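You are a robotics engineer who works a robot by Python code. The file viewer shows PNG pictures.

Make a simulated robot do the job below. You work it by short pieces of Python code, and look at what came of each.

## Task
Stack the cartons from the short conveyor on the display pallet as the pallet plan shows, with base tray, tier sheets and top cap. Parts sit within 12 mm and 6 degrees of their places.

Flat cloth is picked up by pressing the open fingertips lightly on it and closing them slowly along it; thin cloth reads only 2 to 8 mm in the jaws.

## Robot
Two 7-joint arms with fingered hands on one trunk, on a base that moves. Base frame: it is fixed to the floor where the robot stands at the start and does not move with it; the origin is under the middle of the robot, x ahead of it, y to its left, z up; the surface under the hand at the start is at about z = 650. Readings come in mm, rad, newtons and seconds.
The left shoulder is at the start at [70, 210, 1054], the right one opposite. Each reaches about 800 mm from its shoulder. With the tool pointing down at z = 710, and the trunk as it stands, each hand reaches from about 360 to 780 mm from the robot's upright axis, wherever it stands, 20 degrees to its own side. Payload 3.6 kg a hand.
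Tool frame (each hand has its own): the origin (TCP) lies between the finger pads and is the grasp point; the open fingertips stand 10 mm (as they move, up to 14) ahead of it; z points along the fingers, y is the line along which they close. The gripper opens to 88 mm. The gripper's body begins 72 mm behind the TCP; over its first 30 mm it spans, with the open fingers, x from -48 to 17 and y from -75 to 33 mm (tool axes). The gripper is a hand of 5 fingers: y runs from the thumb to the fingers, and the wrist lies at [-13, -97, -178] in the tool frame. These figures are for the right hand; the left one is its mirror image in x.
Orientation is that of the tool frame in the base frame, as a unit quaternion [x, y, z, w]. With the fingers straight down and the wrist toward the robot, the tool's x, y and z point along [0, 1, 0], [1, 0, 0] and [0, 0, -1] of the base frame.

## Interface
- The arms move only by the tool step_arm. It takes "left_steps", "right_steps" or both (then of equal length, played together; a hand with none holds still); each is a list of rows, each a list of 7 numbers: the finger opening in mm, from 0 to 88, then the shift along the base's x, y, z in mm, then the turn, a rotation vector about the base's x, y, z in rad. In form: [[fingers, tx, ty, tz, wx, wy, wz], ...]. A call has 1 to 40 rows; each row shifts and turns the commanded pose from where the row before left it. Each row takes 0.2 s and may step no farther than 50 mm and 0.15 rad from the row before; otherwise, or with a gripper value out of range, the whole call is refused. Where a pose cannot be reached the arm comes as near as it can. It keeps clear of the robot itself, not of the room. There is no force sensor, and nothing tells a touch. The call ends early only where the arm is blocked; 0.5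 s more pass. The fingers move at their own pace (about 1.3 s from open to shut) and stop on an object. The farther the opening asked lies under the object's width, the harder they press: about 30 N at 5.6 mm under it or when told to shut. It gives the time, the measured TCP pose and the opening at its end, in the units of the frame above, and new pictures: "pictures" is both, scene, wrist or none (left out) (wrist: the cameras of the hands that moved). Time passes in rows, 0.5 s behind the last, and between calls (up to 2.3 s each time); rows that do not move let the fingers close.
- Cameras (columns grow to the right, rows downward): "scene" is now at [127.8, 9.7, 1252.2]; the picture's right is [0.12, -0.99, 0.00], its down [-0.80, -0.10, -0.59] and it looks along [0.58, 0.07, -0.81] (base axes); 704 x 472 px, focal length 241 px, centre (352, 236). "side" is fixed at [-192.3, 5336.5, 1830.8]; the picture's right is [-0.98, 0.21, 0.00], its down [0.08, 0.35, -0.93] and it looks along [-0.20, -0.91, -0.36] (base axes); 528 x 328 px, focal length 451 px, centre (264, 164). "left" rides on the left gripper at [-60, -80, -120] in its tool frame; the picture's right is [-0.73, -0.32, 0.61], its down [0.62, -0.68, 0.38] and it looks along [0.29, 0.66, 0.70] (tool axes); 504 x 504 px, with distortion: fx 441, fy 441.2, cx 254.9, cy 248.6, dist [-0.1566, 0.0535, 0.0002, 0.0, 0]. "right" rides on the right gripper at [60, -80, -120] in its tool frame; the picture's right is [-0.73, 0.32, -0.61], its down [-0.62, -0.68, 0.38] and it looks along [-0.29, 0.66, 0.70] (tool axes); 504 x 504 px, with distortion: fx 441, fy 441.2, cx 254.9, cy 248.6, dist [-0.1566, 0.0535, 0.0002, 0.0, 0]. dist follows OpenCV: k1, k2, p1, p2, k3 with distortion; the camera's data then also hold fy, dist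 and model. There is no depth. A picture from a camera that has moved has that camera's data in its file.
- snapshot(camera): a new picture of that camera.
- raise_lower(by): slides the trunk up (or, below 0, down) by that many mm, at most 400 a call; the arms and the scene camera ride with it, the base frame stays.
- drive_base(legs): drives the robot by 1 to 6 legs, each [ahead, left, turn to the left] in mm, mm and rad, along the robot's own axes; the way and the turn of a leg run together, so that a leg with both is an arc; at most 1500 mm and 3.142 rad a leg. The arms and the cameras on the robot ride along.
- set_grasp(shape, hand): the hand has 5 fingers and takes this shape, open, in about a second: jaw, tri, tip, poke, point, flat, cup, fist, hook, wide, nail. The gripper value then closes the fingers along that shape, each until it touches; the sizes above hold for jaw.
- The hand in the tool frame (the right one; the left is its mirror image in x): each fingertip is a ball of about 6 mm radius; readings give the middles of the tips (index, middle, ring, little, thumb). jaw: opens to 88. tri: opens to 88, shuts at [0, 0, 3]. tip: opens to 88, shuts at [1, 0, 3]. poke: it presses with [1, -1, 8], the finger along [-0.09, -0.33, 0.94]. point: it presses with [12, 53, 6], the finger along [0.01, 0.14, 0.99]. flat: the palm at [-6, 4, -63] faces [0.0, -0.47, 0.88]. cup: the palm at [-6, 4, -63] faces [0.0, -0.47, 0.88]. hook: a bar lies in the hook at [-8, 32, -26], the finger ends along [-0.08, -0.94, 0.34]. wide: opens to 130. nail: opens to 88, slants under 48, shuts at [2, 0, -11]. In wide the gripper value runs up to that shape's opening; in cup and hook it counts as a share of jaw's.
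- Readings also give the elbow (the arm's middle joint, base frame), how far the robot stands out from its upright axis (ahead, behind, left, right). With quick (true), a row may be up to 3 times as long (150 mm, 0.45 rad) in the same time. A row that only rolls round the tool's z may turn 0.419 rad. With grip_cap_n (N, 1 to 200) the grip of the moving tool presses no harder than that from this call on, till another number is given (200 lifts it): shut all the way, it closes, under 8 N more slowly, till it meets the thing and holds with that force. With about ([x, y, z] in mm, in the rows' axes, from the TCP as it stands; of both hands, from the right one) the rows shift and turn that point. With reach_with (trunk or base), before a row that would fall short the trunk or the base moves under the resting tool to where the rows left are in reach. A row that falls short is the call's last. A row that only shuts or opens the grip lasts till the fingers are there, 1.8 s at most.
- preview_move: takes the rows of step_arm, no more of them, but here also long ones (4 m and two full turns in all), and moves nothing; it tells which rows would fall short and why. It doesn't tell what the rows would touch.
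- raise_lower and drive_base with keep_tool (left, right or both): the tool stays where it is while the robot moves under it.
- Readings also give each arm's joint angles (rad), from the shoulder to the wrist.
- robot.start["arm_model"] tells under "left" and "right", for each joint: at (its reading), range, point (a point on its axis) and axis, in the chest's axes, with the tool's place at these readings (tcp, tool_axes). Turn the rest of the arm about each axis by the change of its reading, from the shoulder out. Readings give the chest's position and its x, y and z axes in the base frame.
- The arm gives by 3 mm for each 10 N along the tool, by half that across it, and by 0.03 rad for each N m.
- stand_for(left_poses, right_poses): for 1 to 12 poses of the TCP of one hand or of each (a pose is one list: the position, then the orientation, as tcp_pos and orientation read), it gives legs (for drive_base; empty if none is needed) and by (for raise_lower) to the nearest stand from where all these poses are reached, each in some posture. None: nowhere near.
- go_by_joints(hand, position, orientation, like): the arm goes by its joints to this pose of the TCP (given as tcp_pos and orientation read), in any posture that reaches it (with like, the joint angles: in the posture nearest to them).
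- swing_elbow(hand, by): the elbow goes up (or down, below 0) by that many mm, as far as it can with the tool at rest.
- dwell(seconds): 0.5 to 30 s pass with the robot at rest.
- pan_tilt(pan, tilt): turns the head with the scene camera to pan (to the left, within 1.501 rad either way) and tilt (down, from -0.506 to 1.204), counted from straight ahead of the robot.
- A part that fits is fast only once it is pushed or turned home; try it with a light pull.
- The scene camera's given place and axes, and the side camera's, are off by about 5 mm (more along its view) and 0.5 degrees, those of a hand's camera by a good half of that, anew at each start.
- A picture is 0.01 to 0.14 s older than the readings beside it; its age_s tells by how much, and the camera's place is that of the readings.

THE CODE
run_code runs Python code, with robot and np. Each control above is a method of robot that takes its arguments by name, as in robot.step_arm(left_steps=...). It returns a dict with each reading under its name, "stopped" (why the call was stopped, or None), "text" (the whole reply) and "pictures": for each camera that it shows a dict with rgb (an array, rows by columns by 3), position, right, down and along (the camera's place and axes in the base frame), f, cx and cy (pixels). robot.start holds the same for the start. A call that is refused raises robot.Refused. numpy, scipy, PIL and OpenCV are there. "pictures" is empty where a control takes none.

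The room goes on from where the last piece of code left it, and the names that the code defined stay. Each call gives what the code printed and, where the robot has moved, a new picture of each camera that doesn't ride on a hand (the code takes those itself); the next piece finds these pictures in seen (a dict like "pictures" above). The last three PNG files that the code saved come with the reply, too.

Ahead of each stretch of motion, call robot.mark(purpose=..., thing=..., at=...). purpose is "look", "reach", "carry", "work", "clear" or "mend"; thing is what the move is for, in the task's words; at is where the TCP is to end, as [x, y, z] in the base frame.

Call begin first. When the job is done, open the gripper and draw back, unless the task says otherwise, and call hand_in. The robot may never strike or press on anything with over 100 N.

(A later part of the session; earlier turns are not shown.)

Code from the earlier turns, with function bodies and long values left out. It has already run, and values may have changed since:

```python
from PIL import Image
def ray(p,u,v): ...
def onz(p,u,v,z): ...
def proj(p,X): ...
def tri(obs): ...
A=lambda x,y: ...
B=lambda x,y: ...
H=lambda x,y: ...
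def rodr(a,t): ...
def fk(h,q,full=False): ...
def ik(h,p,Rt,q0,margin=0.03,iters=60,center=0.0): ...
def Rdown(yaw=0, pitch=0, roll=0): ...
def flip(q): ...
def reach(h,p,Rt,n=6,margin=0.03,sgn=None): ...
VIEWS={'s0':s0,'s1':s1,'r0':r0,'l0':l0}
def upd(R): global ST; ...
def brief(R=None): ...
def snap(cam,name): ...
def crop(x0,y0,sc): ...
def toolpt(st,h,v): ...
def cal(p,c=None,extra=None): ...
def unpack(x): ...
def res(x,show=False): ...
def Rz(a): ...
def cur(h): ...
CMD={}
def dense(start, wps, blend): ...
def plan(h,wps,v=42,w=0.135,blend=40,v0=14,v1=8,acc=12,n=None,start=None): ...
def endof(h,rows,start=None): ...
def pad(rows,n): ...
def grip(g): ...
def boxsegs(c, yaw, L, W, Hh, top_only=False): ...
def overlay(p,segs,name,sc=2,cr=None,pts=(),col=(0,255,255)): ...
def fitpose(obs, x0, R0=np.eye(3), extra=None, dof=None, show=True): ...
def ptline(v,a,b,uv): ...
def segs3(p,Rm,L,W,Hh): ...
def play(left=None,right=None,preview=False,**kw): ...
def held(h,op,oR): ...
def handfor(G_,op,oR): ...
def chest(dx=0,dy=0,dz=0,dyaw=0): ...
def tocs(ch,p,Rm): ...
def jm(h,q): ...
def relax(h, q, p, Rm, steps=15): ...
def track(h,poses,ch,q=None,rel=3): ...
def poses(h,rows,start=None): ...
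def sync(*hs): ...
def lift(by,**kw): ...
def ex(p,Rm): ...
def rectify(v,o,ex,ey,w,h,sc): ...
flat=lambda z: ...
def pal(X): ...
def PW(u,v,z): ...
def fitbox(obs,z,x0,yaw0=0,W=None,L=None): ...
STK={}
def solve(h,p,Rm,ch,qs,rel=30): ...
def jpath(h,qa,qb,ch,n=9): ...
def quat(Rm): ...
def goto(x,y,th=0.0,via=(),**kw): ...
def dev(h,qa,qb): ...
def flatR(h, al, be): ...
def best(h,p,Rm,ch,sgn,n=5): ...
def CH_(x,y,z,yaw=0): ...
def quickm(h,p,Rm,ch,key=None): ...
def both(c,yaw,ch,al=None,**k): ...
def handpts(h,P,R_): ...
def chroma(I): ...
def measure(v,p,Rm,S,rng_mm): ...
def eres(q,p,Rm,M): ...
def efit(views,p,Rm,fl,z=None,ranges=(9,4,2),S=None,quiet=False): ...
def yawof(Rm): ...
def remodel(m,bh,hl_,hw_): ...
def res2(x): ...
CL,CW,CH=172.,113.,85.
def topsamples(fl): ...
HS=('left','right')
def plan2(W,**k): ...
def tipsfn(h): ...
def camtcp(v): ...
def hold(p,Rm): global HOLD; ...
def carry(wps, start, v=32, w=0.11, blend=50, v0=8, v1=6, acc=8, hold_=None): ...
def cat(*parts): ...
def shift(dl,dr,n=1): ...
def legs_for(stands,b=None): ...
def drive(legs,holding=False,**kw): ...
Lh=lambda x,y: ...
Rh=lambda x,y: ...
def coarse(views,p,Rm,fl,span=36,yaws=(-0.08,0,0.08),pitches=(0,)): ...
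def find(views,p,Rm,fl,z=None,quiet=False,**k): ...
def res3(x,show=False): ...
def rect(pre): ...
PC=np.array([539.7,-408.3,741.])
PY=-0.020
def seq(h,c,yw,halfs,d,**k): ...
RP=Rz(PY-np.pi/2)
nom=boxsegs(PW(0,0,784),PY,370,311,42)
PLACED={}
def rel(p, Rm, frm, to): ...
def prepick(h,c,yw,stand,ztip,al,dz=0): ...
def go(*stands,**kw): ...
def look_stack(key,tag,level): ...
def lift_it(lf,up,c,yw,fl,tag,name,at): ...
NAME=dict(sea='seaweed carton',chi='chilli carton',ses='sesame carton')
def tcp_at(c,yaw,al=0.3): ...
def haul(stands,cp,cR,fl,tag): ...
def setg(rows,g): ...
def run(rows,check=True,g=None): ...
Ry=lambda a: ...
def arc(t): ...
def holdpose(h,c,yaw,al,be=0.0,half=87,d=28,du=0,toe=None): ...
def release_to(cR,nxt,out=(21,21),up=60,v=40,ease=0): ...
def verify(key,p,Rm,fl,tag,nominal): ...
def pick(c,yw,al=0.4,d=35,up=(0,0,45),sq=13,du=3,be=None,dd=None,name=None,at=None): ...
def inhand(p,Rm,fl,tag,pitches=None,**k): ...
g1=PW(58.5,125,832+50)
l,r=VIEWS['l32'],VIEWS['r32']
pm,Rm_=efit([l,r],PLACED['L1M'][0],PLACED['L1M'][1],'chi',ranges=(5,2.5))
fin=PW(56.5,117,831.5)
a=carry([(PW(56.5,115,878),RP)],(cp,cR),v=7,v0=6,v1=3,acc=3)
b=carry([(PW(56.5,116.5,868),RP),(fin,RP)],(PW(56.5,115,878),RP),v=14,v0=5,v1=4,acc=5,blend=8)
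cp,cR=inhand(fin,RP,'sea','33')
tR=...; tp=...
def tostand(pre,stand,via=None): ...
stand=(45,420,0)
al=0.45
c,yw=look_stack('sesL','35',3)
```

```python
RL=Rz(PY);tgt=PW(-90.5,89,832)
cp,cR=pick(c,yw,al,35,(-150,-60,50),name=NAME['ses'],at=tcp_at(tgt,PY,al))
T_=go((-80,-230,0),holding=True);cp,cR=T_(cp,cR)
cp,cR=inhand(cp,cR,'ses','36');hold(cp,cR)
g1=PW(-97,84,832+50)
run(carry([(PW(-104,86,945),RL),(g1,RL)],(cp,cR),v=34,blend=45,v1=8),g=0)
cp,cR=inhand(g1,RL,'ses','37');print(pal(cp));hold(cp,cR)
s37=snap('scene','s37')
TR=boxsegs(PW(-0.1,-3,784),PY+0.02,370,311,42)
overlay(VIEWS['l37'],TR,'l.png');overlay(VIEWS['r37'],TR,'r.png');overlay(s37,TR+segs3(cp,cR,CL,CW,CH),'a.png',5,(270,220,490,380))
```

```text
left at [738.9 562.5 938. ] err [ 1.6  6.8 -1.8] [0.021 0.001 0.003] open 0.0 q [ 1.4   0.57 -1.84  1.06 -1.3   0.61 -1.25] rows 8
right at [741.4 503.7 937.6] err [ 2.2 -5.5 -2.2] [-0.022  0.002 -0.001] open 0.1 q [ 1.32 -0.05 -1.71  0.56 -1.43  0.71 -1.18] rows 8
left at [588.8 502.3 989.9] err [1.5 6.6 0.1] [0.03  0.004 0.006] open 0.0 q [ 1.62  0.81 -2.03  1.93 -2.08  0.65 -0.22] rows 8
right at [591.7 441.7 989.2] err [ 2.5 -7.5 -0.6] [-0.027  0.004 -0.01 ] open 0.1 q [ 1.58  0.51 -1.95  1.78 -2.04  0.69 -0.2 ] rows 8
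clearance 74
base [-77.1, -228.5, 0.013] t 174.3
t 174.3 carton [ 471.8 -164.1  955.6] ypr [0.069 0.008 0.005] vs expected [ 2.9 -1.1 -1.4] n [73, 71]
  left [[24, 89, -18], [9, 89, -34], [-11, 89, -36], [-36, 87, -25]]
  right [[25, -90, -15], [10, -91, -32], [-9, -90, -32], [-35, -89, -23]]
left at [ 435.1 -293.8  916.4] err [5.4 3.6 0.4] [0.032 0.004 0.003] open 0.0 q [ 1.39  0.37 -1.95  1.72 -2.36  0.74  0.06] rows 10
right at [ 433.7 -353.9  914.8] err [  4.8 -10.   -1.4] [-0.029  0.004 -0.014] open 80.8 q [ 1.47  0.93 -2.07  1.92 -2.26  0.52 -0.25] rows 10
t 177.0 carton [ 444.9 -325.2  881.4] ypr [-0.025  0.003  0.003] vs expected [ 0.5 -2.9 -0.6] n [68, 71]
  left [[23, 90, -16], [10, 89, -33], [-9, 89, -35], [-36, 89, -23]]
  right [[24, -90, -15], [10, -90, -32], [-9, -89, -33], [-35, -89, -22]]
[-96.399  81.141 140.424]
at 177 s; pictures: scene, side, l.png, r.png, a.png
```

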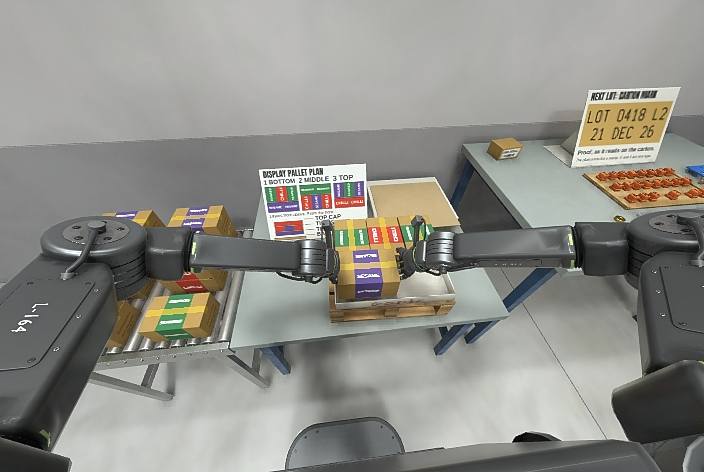

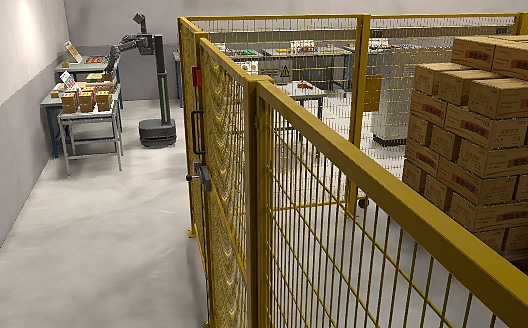

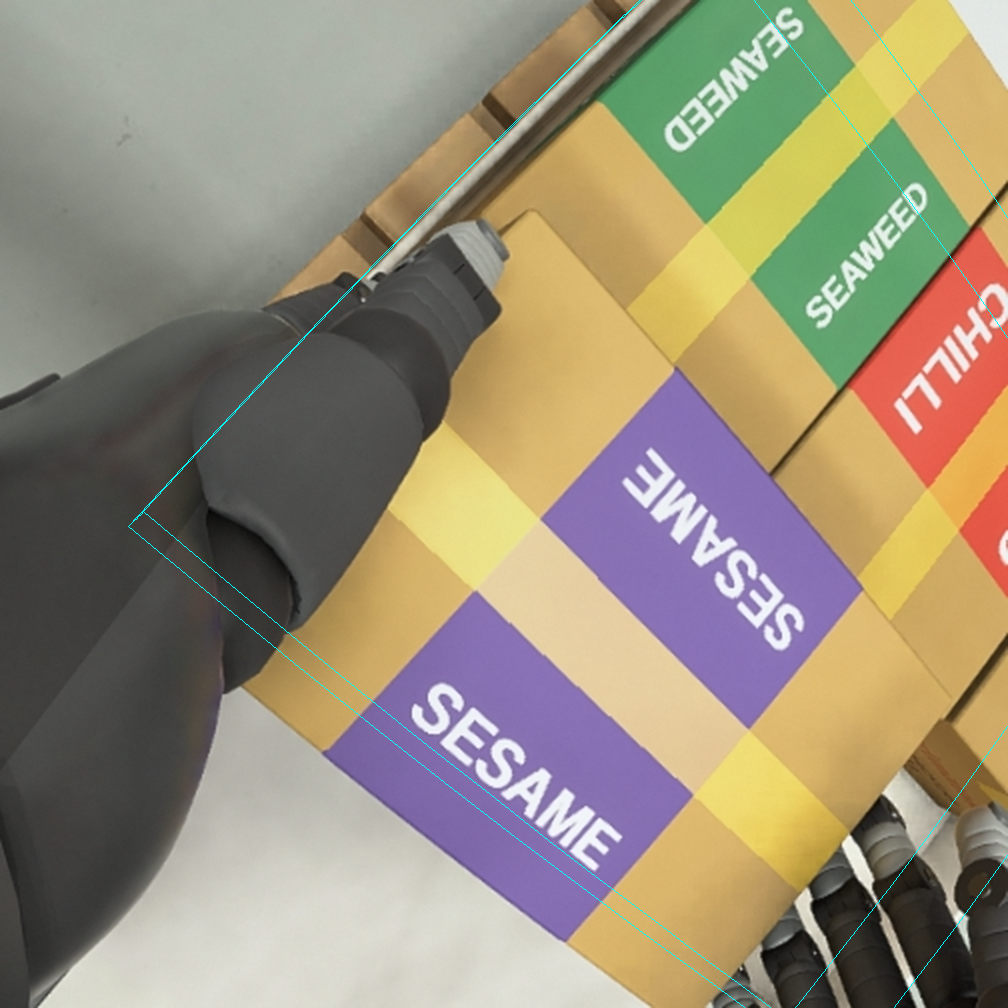

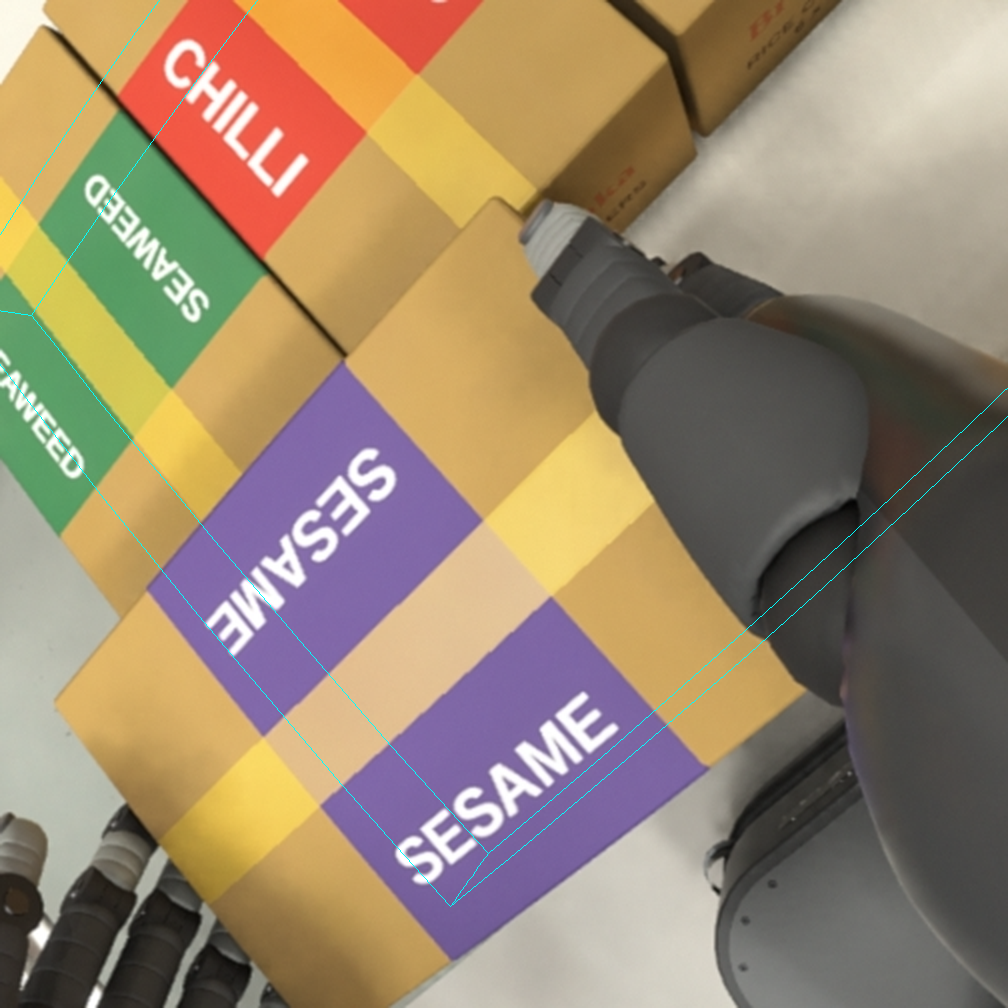

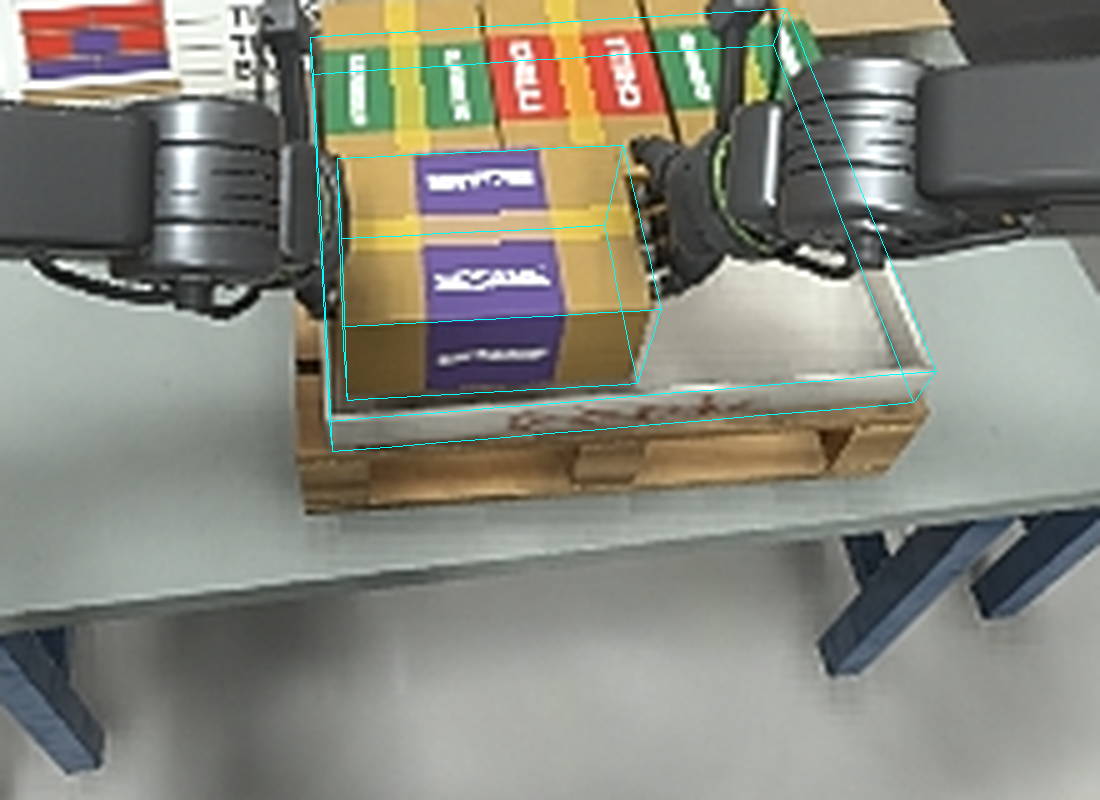

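```python
RT=Rz(PY+0.015)
fin=PW(-91.5,91,831.5)
run(carry([(PW(-91.5,83,876),RT),(PW(-91.5,84,852),RT),(PW(-91.5,91,843),RT),(fin,RT)],(cp,cR),v=12,v0=6,v1=4,acc=4,blend=5),g=0,check=False)
cp,cR=inhand(fin,RT,'ses','38');print(pal(cp),yawof(cR)-PY)
c,yw=STK['sesR'];al=0.45
for sd_ in ((40,200,0),(40,270,0),(45,300,0)): print(sd_,both(c,yw,CH_(*sd_[:2],1255),al,d=35),both(c,yw,CH_(*sd_[:2],1200),al,d=35),both(c,yw,CH_(*sd_[:2],1255),0.55,d=35))
```

```text
left at [ 438.2 -283.1  866.8] err [4.1 4.8 0.9] [0.036 0.003 0.005] open 80.8 q [ 1.27  0.36 -1.95  1.61 -2.46  0.68  0.07] rows 7
right at [ 438.6 -346.5  865.2] err [  4.3 -12.1  -1.1] [-0.032 -0.001 -0.016] open 80.8 q [ 1.32  0.85 -2.02  1.78 -2.36  0.46 -0.23] rows 7
t 179.1 carton [ 450.4 -315.5  832.8] ypr [-0.003  0.006  0.01 ] vs expected [ 0.4 -0.   1.3] n [69, 69]
  left [[22, 89, -17], [10, 90, -34], [-9, 90, -36], [-36, 90, -24]]
  right [[23, -90, -14], [10, -91, -32], [-9, -90, -32], [-35, -89, -22]]
[-91.144  90.986  91.848] 0.017390279271798433
(40, 200, 0) [0.26, -1.0] [0.62, -1.0] [0.58, -1.0]
(40, 270, 0) [-1.0, -1.0] [0.63, 0.54] [0.53, 0.35]
(45, 300, 0) [-1.0, -1.0] [0.59, 0.62] [0.52, 0.52]
at 179 s; pictures: scene, side
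```

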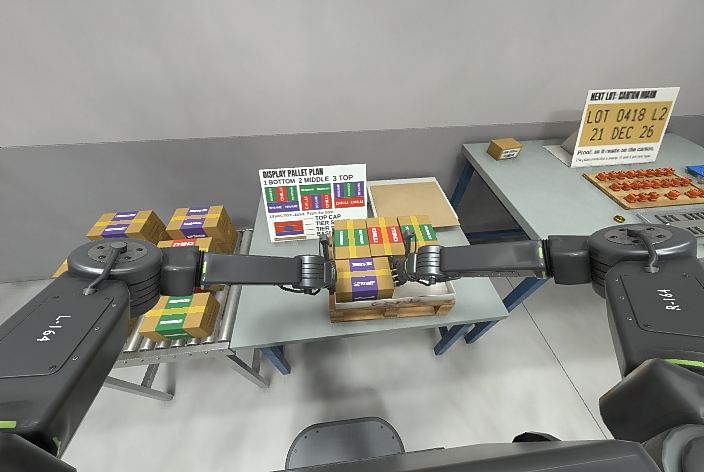

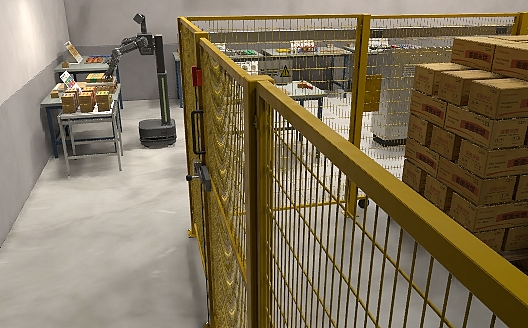

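```python
stand=(35,270,0)
robot.mark(purpose="clear",thing="sesame carton",at=list(prepick('right',c,yw,stand,930,al)[0]))
release_to(cR,{h:prepick(h,c,yw,stand,935,al) for h in HS},out=(22,22),ease=2,up=70)
verify('L1FL',cp,cR,'ses','39',None)
overlay(VIEWS['s39'],TR,'a.png',6,(310,195,480,335));overlay(VIEWS['r39'],TR,'r.png');overlay(VIEWS['l39'],TR,'l.png')
robot.mark(purpose="reach",thing="sesame carton",at=list(tcp_at(c,yw,al)))
lift(-62)
tostand(None,stand)
c,yw=look_stack('sesR','40',2)
```

```text
left at [ 634.9 -152.5 1003.8] err [3.5 1.4 1. ] [ 0.006  0.001 -0.01 ] open 0.1 q [ 1.48  0.37 -1.78  0.92 -1.3   0.74 -1.2 ] rows 12
right at [ 641.3 -274.8 1002.5] err [ 5.1 -0.5 -0.3] [-0.001  0.003 -0.003] open 80.8 q [ 1.47  0.33 -1.79  0.84 -1.21  0.75 -1.32] rows 12
L1R sea [  57.5 -111.5  837.3] yaw -0.038 tilt [-0.043 -0.017]
L1M chi [ 58.6   1.5 834. ] yaw -0.0 tilt [-0.011  0.009]
L1L sea [ 55.  116.2 834.2] yaw 0.001 tilt [-0.019 -0.01 ]
L1FL ses [-87.1  91.2 829.8] yaw 0.013 tilt [-0.07  -0.003]
chest [-72.3, -226.5, 1192.9]
clearance 70
base [34.0, 273.8, 0.005] t 187.9
  fit n [92, 78, 76] median res 1.09
sesR [757.  272.9 822.5] [ 0.021 -0.004 -0.004] vs [ 0.9 -2.5  1.3]
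at 188 s; pictures: scene, side, a.png, r.png, l.png
```

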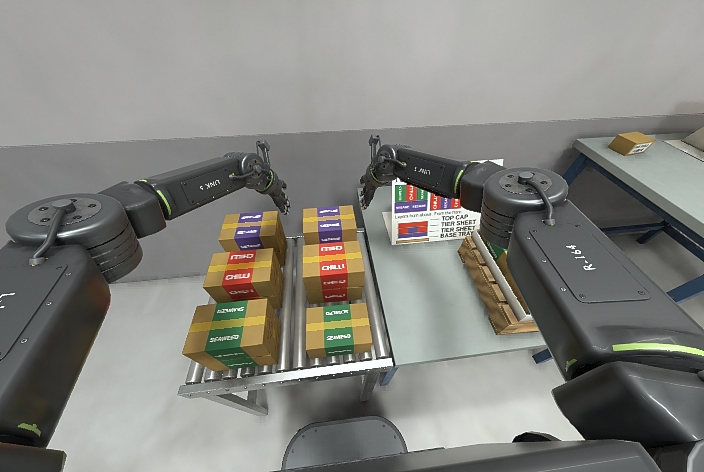

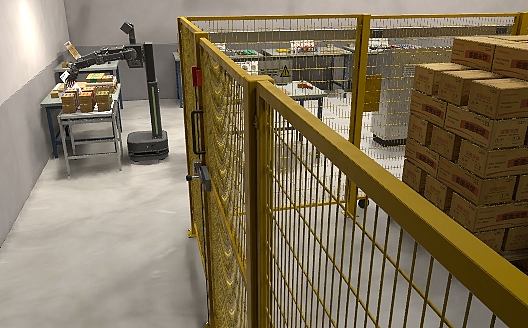

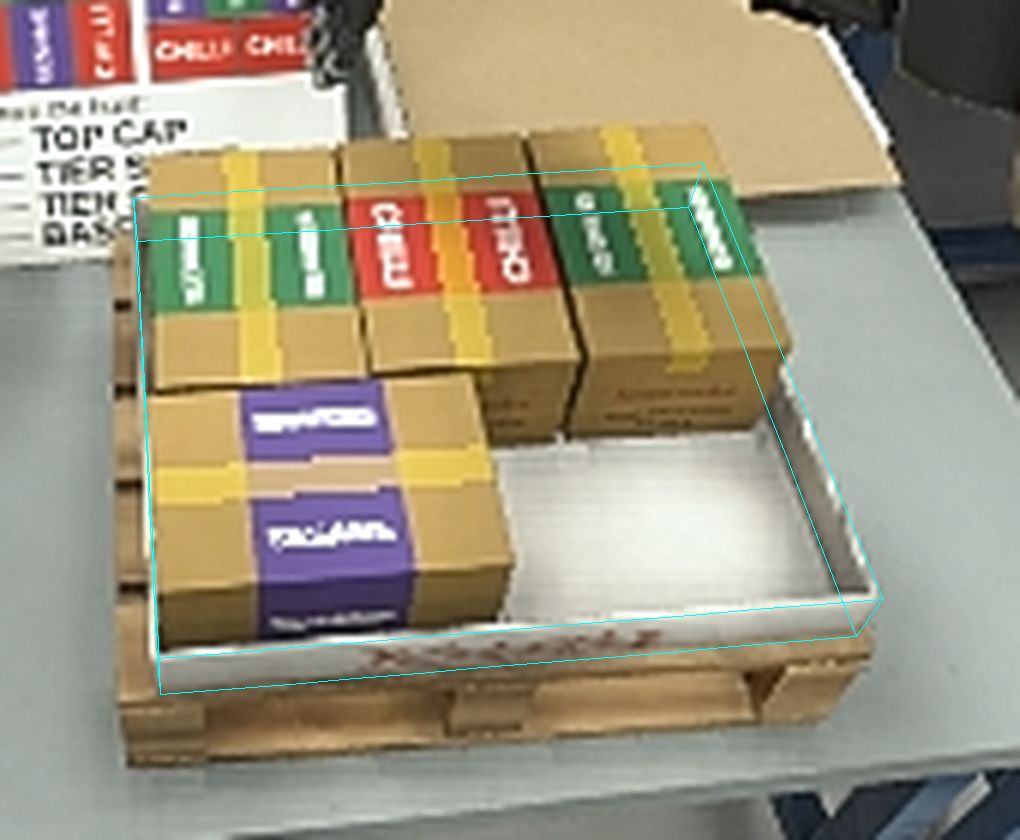

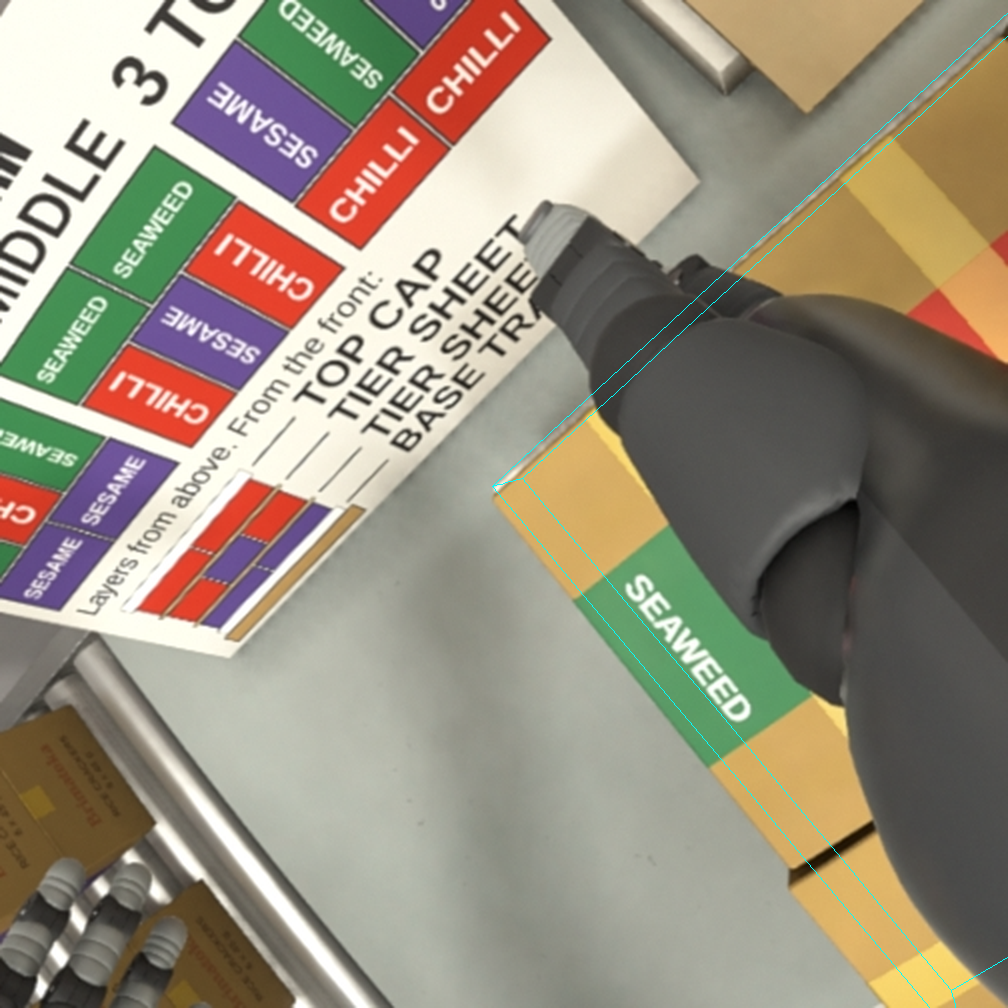

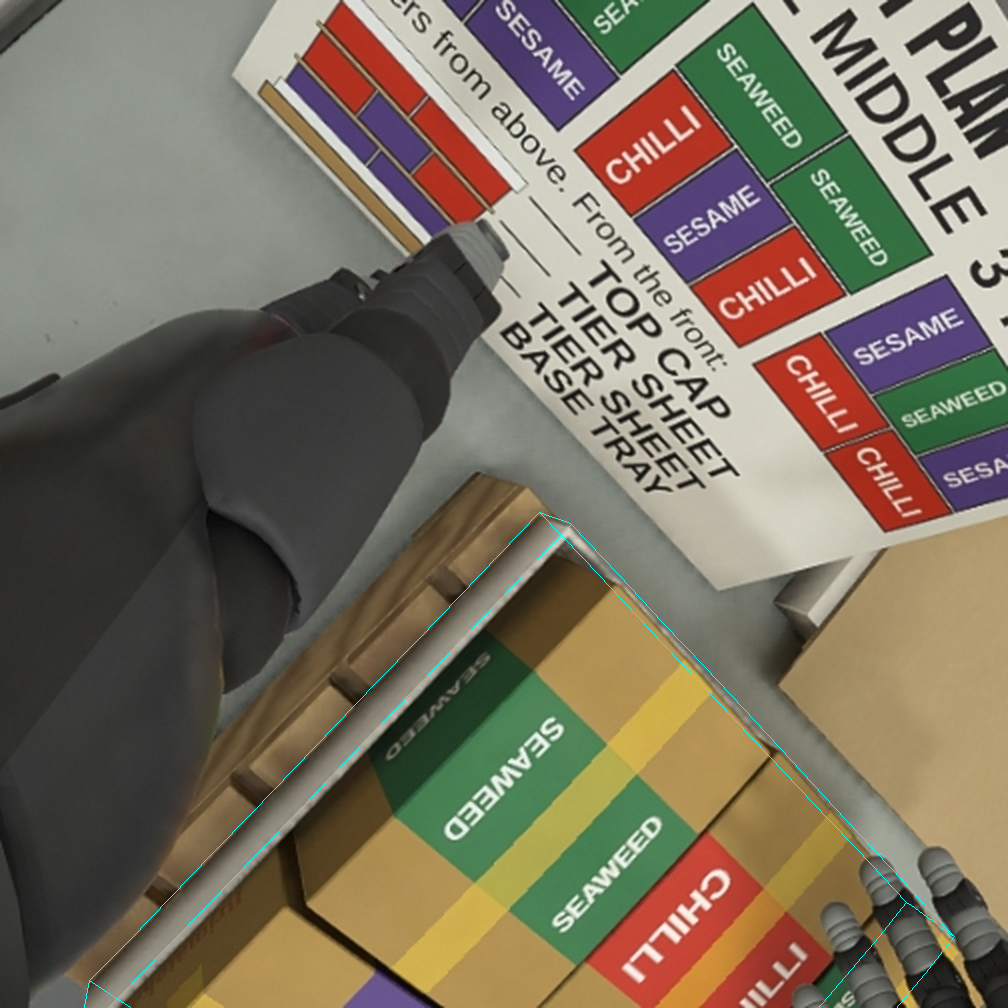

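```python
ZT={'L1':833.,'L2':921.,'L3':1009.}
def verify(key,p,Rm,fl,tag,vs=None):
    vs=vs or [snap(k,k[0]+tag) for k in ('scene','left','right')]
    for k in dict.fromkeys(list(PLACED)+[key]):
        if k[:2]!=key[:2]: continue
        p0,R0,f=PLACED[k] if k!=key else (p,Rm,fl)
        p0=np.array([p0[0],p0[1],ZT[k[:2]]])
        p_,R_=find(vs,p0,Rz(yawof(R0)),f,z=p0[2],span=9,yaws=(-0.03,0,0.03),quiet=True);PLACED[k]=(p_,R_,f)
        print(k,f,pal(p_).round(1)[:2],'yaw',round((yawof(R_)-PY+np.pi/4)%(np.pi/2)-np.pi/4,3))
verify('L1FL',cp,cR,'ses',None,vs=[VIEWS[k+'39'] for k in 'slr'])
G=crop(310,195,6)
tp,tR=fitpose([(VIEWS['s39'],[-155.5,185,0],G(150,659)),(VIEWS['s39'],[-155.5,-185,0],G(880,594)),(VIEWS['l39'],[155.5,185,0],H(569,526))],PW(0,0,784),Rz(PY),extra=flat(784));print('tray',pal(tp),yawof(tR)-PY)
tgt=PW(-88,-88,832)
cp,cR=pick(c,yw,al,32,(-190,0,130),be={'left':-0.025,'right':0.0},name=NAME['ses'],at=tcp_at(tgt,PY,al))
T_=go((-80,-400,0),holding=True);cp,cR=T_(cp,cR)
cp,cR=inhand(cp,cR,'ses','41');hold(cp,cR)
g1=PW(-93,-99,832+52)
run(carry([(PW(-97,-103,940),RT),(g1,RT)],(cp,cR),v=30,blend=35,v1=8),g=0)
cp,cR=inhand(g1,RT,'ses','42');print(pal(cp));hold(cp,cR)
s42=snap('scene','s42')
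TR=segs3(tp,tR,370,311,42)
overlay(VIEWS['l42'],TR,'l.png');overlay(VIEWS['r42'],TR,'r.png');overlay(s42,TR+segs3(cp,cR,CL,CW,CH),'a.png',6,(250,190,450,340))
```

```text
L1R sea [  61.  -113.3] yaw -0.021
L1M chi [58.9  0.9] yaw 0.003
L1L sea [ 54.9 116. ] yaw 0.002
L1FL ses [-89.4  91.8] yaw -0.014
res [ 1.9  0.2  0.3  2.1 -0.  -2.6  0.2 -0.   0. ]
tray [-0.133 -1.542 43.051] 0.021023727802781843
left at [747.  299.9 855.7] err [ 1.9  5.6 -1.4] [0.022 0.002 0.004] open 0.1 q [ 1.31  0.15 -1.78  0.61 -1.3   0.66 -1.29] rows 8
right at [745.8 243.8 858.3] err [ 0.4 -5.6 -0. ] [-0.016  0.003 -0.008] open 0.0 q [ 1.32  0.17 -1.8   0.59 -1.16  0.67 -1.43] rows 8
left at [556.5 300.2 986.6] err [ 1.4  5.9 -0.5] [0.031 0.003 0.004] open 0.1 q [ 1.83  0.65 -2.05  1.99 -1.96  0.74 -0.1 ] rows 11
right at [555.9 241.3 987.4] err [ 0.5 -8.1 -0.9] [-0.026  0.006 -0.008] open 80.5 q [ 1.94  0.65 -2.2   1.98 -1.88  0.58 -0.16] rows 11
clearance 71
base [-83.4, -402.7, 0.007] t 197.7
t 197.7 carton [ 452.6 -401.7  949.3] ypr [0.025 0.003 0.012] vs expected [ 2.9  0.9 -3.2] n [70, 69]
  left [[22, 89, -14], [11, 90, -30], [-10, 90, -31], [-36, 88, -20]]
  right [[22, -89, -11], [9, -89, -27], [-11, -89, -28], [-37, -89, -17]]
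left at [ 433.2 -476.1  920.7] err [ 2.8  7.9 -0.7] [0.025 0.001 0.01 ] open 0.1 q [ 1.64  0.34 -2.02  1.81 -2.18  0.75  0.15] rows 8
right at [ 434.8 -538.3  922.6] err [ 5.3 -9.4 -0.6] [-0.026  0.003 -0.007] open 0.0 q [ 1.73  0.97 -2.15  2.   -1.98  0.57 -0.42] rows 8
t 200.0 carton [ 445.5 -508.5  884.4] ypr [ 0.004  0.014 -0.018] vs expected [ 0.7 -3.   0.4] n [66, 70]
  left [[23, 89, -10], [12, 91, -28], [-9, 89, -29], [-35, 89, -17]]
  right [[21, -89, -14], [8, -88, -29], [-12, -88, -30], [-38, -88, -20]]
[ -92.2   -102.031  143.443]
at 200 s; pictures: scene, side, l.png, r.png, a.png
```

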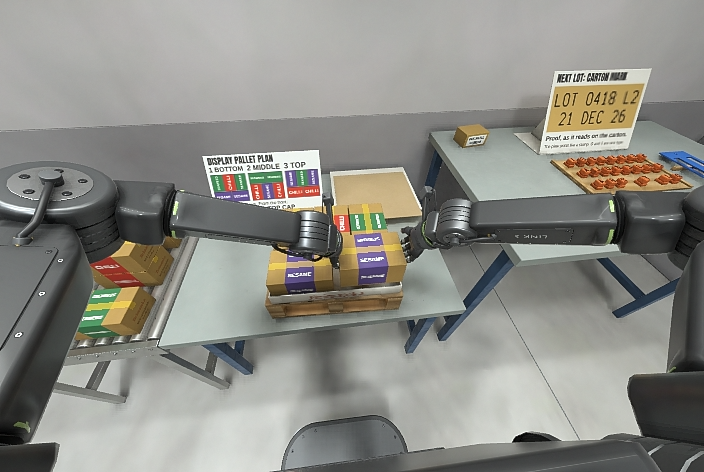

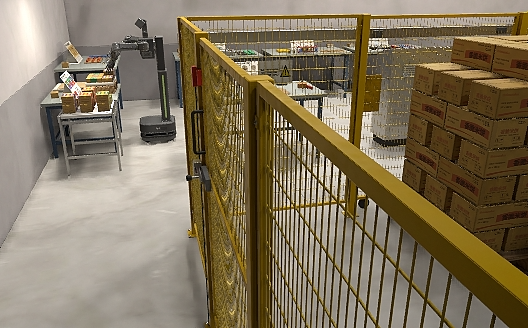

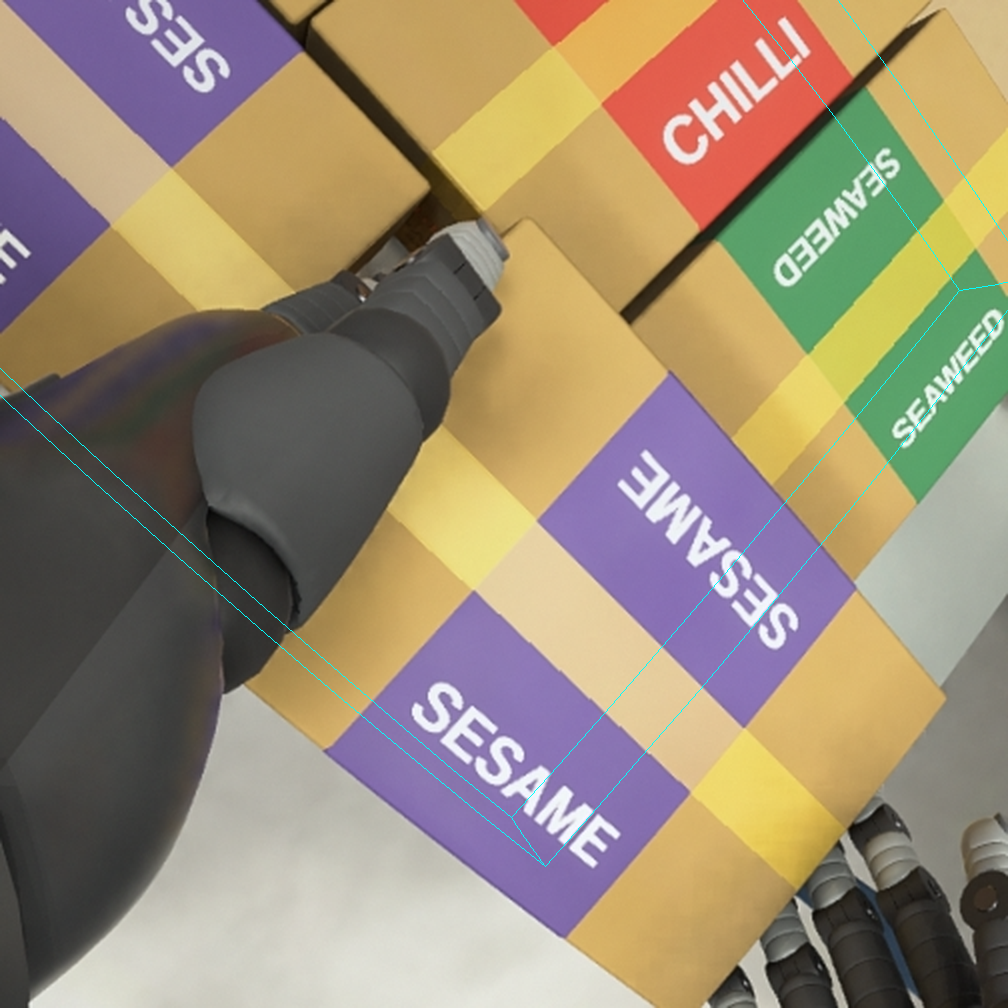

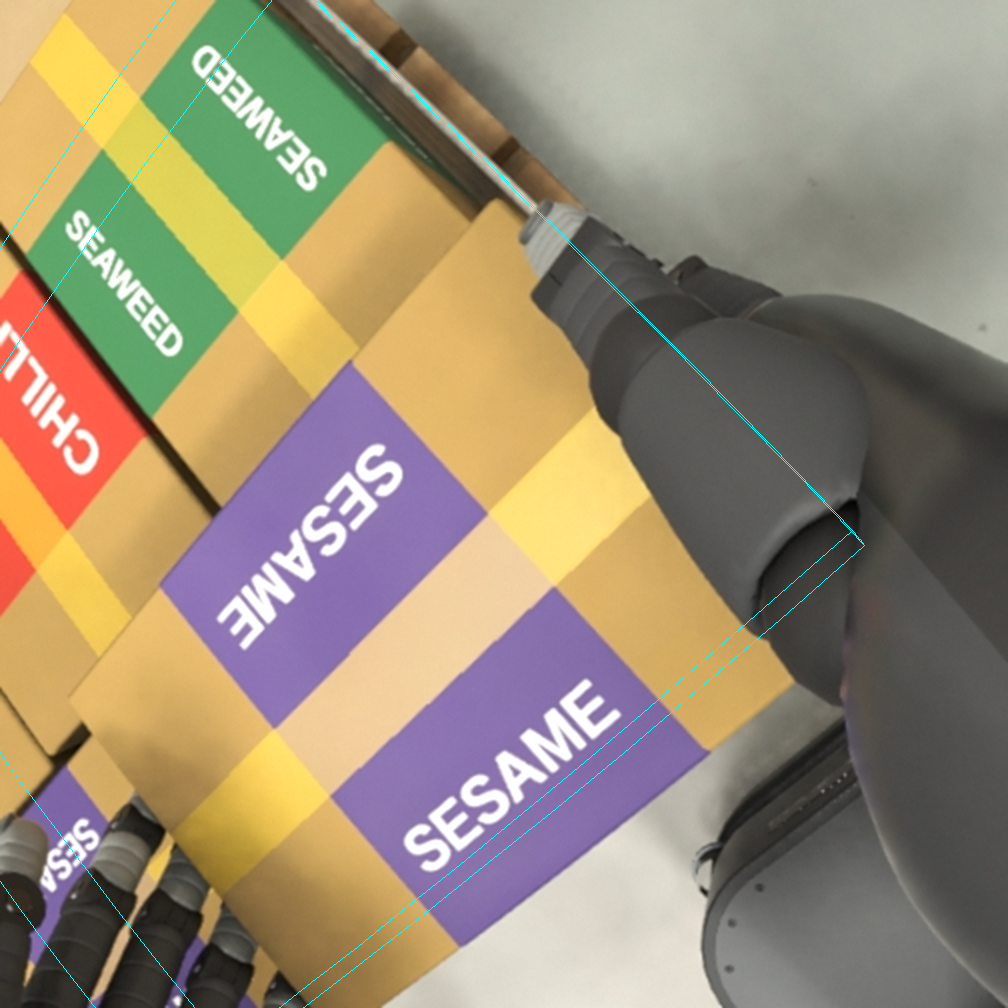

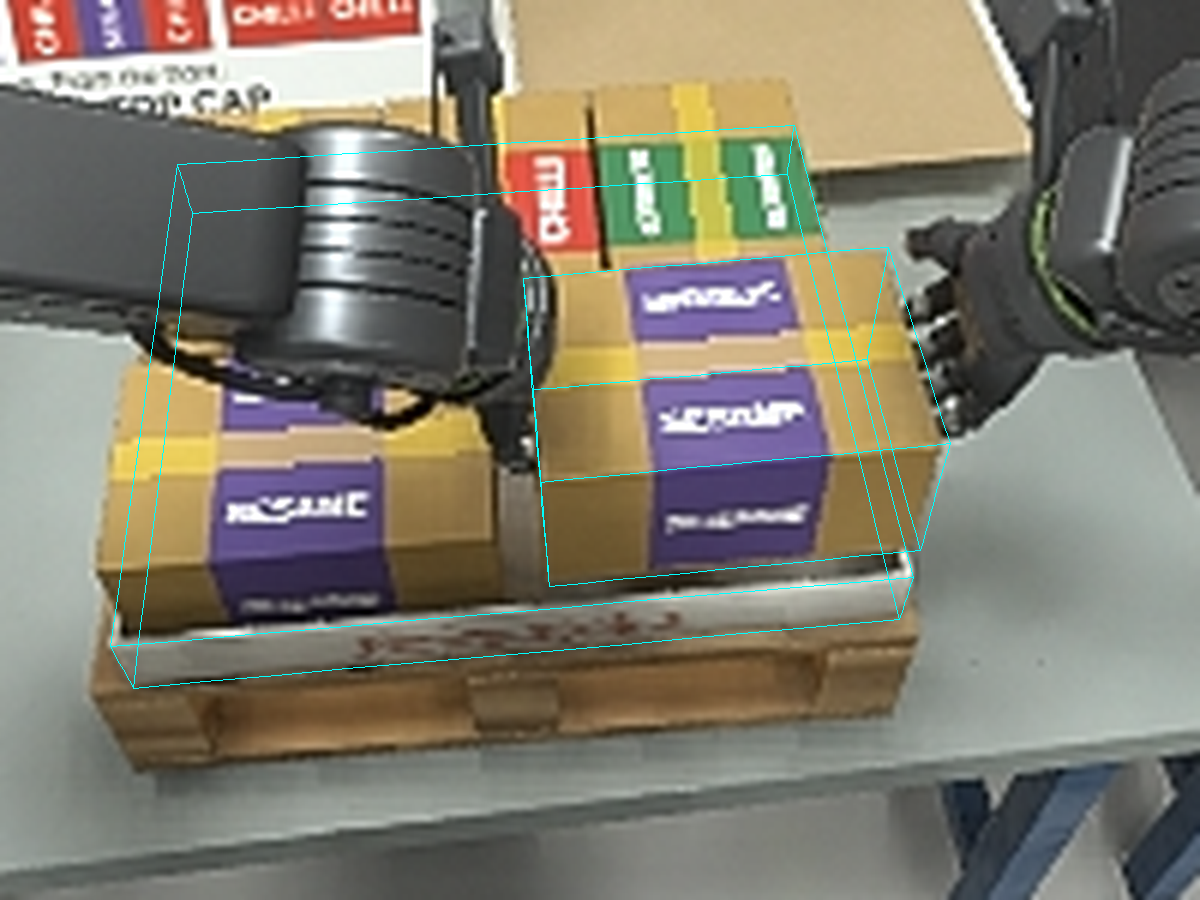

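```python
Rx=lambda a:rodr(np.array([1.,0,0]),a)
RT=Rz(PY+0.02);u_=-88.3
fin=PW(u_,-98.3,832.5)
rows=carry([(PW(u_,-97,879),RT@Rx(0.04)),(PW(u_,-97,866),RT@Rx(0.04)),(PW(u_,-100.5,860),RT@Rx(0.04)),(PW(u_,-99.8,838),RT@Rx(0.03)),(fin,RT)],(cp,cR),v=7,v0=6,v1=3,acc=3,blend=2)
run(rows,g=0,check=False)
cp,cR=inhand(fin,RT,'ses','43');print(pal(cp),yawof(cR)-PY)
s43=snap('scene','s43');overlay(s43,TR,'a.png',6,(250,190,450,340))
Image.fromarray(np.hstack([VIEWS['l43']['rgb'],VIEWS['r43']['rgb']])).save('b.png')
```

```text
left at [ 436.7 -475.6  870.4] err [2.8 5.4 0.7] [ 0.037 -0.001  0.002] open 80.4 q [ 1.52  0.3  -2.05  1.72 -2.29  0.73  0.15] rows 9
right at [ 436.2 -535.4  869.6] err [ 3.4 -9.5 -1.1] [-0.03   0.    -0.012] open 0.0 q [ 1.55  0.93 -2.1   1.91 -2.16  0.5  -0.32] rows 9
t 202.5 carton [ 450.5 -505.   834.3] ypr [-0.004  0.006  0.015] vs expected [ 1.1 -0.2  1.8] n [70, 68]
  left [[22, 89, -12], [11, 90, -29], [-9, 89, -31], [-37, 89, -20]]
  right [[22, -90, -12], [10, -90, -28], [-11, -89, -29], [-37, -89, -19]]
[-87.226 -98.441  93.287] 0.015690725886605104
at 202 s; pictures: scene, side, a.png, b.png
```

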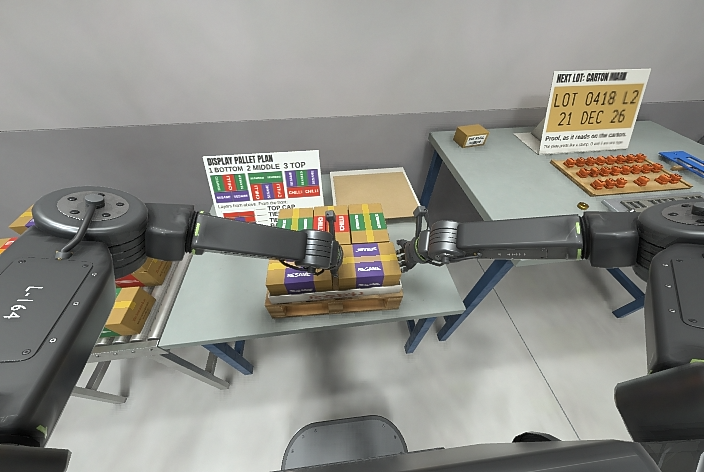

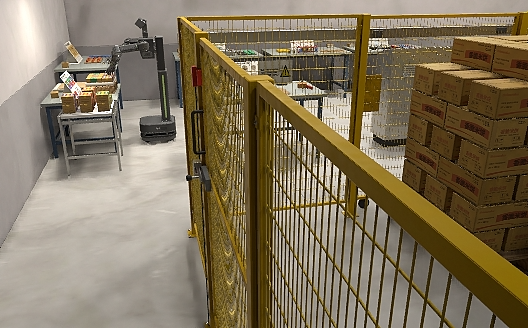

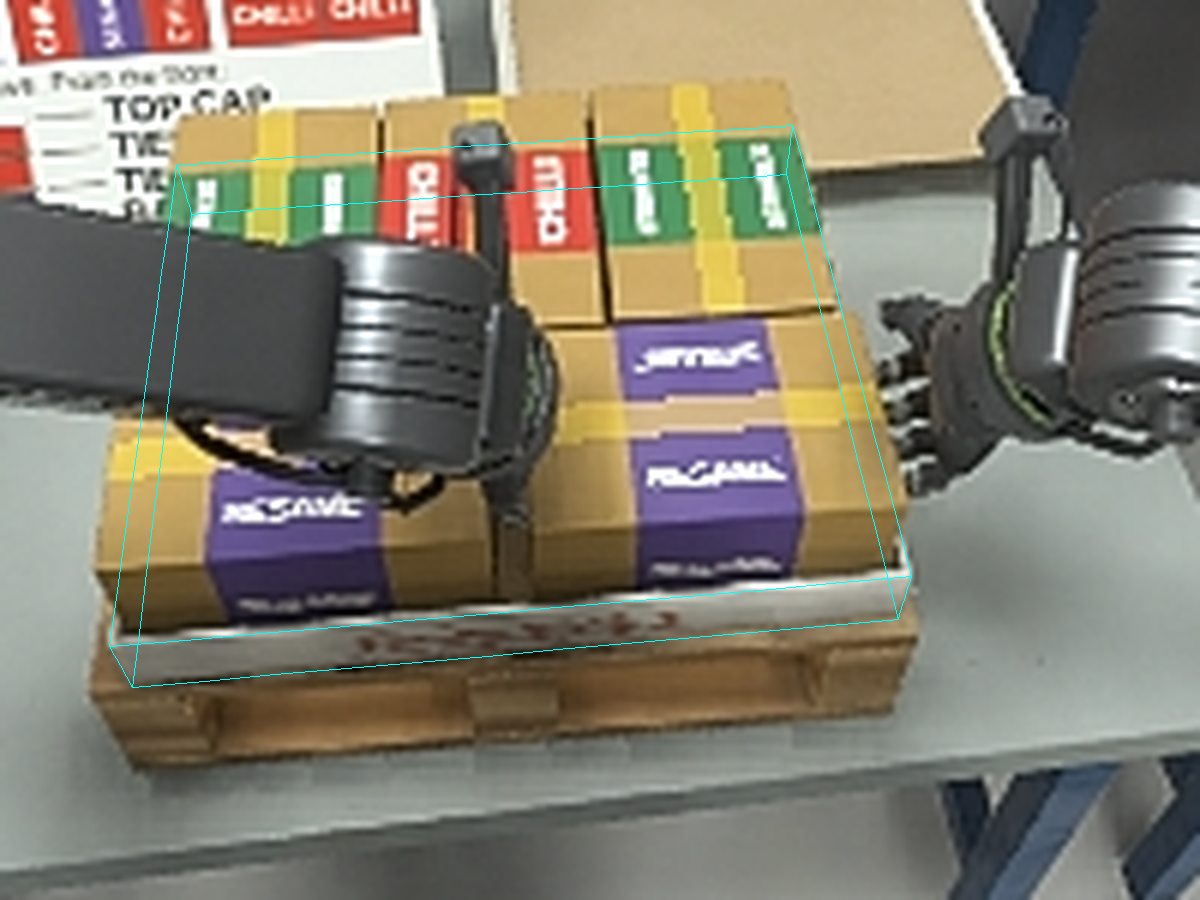

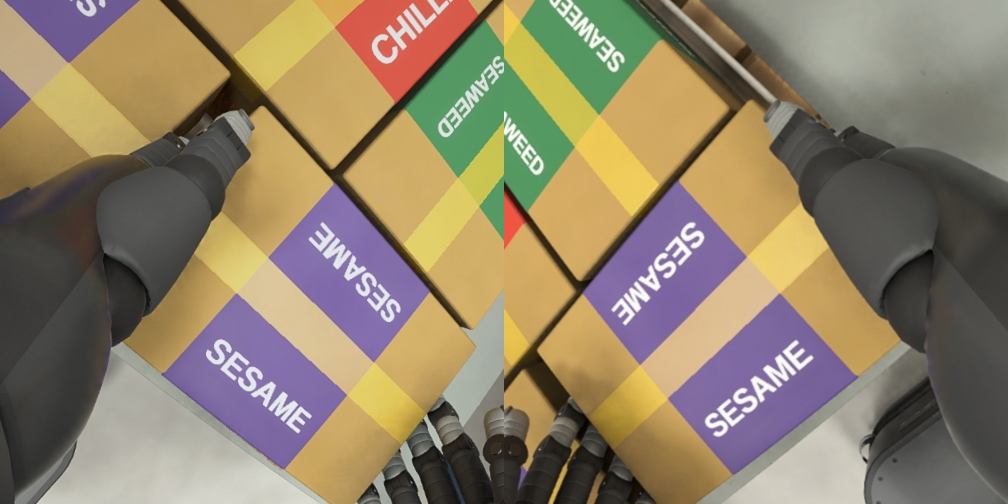

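```python
def close_gap(cR,inner,dist,relax=12,up=48):
    outer='left' if inner=='right' else 'right';sg=1 if inner=='left' else -1
    ey=Rz(yawof(cR))@[0,sg,0];Z=np.zeros(3);ez=np.array([0,0,1.])
    def two(di,do,n=1): return shift(di,do,n) if inner=='left' else shift(do,di,n)
    rows=cat(two(relax*ey,-(relax+2)*ey,2),two(8*ez,Z),two(16*ez+1*ey,Z),two((up-24)*ez+3*ey,3*ey),two(16*ez,(dist-3+0.5)*ey,3))
    return run(rows,g=0,check=False)
robot.mark(purpose="work",thing="sesame carton",at=list(CMD['right']['p']))
close_gap(cR,'left',14)
verify('L1FR',cp+[0,12,0],cR,'ses','44')
overlay(VIEWS['s44'],TR,'a.png',6,(250,190,450,340))
# look at the pile in stored pictures
im=[rectify(VIEWS[k],np.array([1130,-380,695.]),np.array([0,-1.,0]),np.array([-1.,0,0]),460,420,1.3) for k in ('s43','l21','l16','r8')]
Image.fromarray(np.vstack([np.hstack(im[:2]),np.hstack(im[2:])])).save('b.png')
```

```text
left at [ 434.7 -463.3  934.2] err [0.7 1.7 0.5] [ 0.005  0.001 -0.007] open 0.0 q [ 1.66  0.39 -2.02  1.84 -2.16  0.74  0.1 ] rows 8
right at [ 437.  -528.1  872.5] err [ 4.2 -2.7  1.8] [-0.003 -0.001 -0.004] open 80.7 q [ 1.54  0.92 -2.1   1.91 -2.17  0.47 -0.31] rows 8
L1R sea [  59.3 -117. ] yaw 0.001
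L1M chi [58.8 -0.3] yaw -0.005
L1L sea [ 52.7 112. ] yaw -0.011
L1FL ses [-90.2  89.5] yaw -0.002
L1FR ses [-87.9 -87.6] yaw 0.008
at 205 s; pictures: scene, side, a.png, b.png
```

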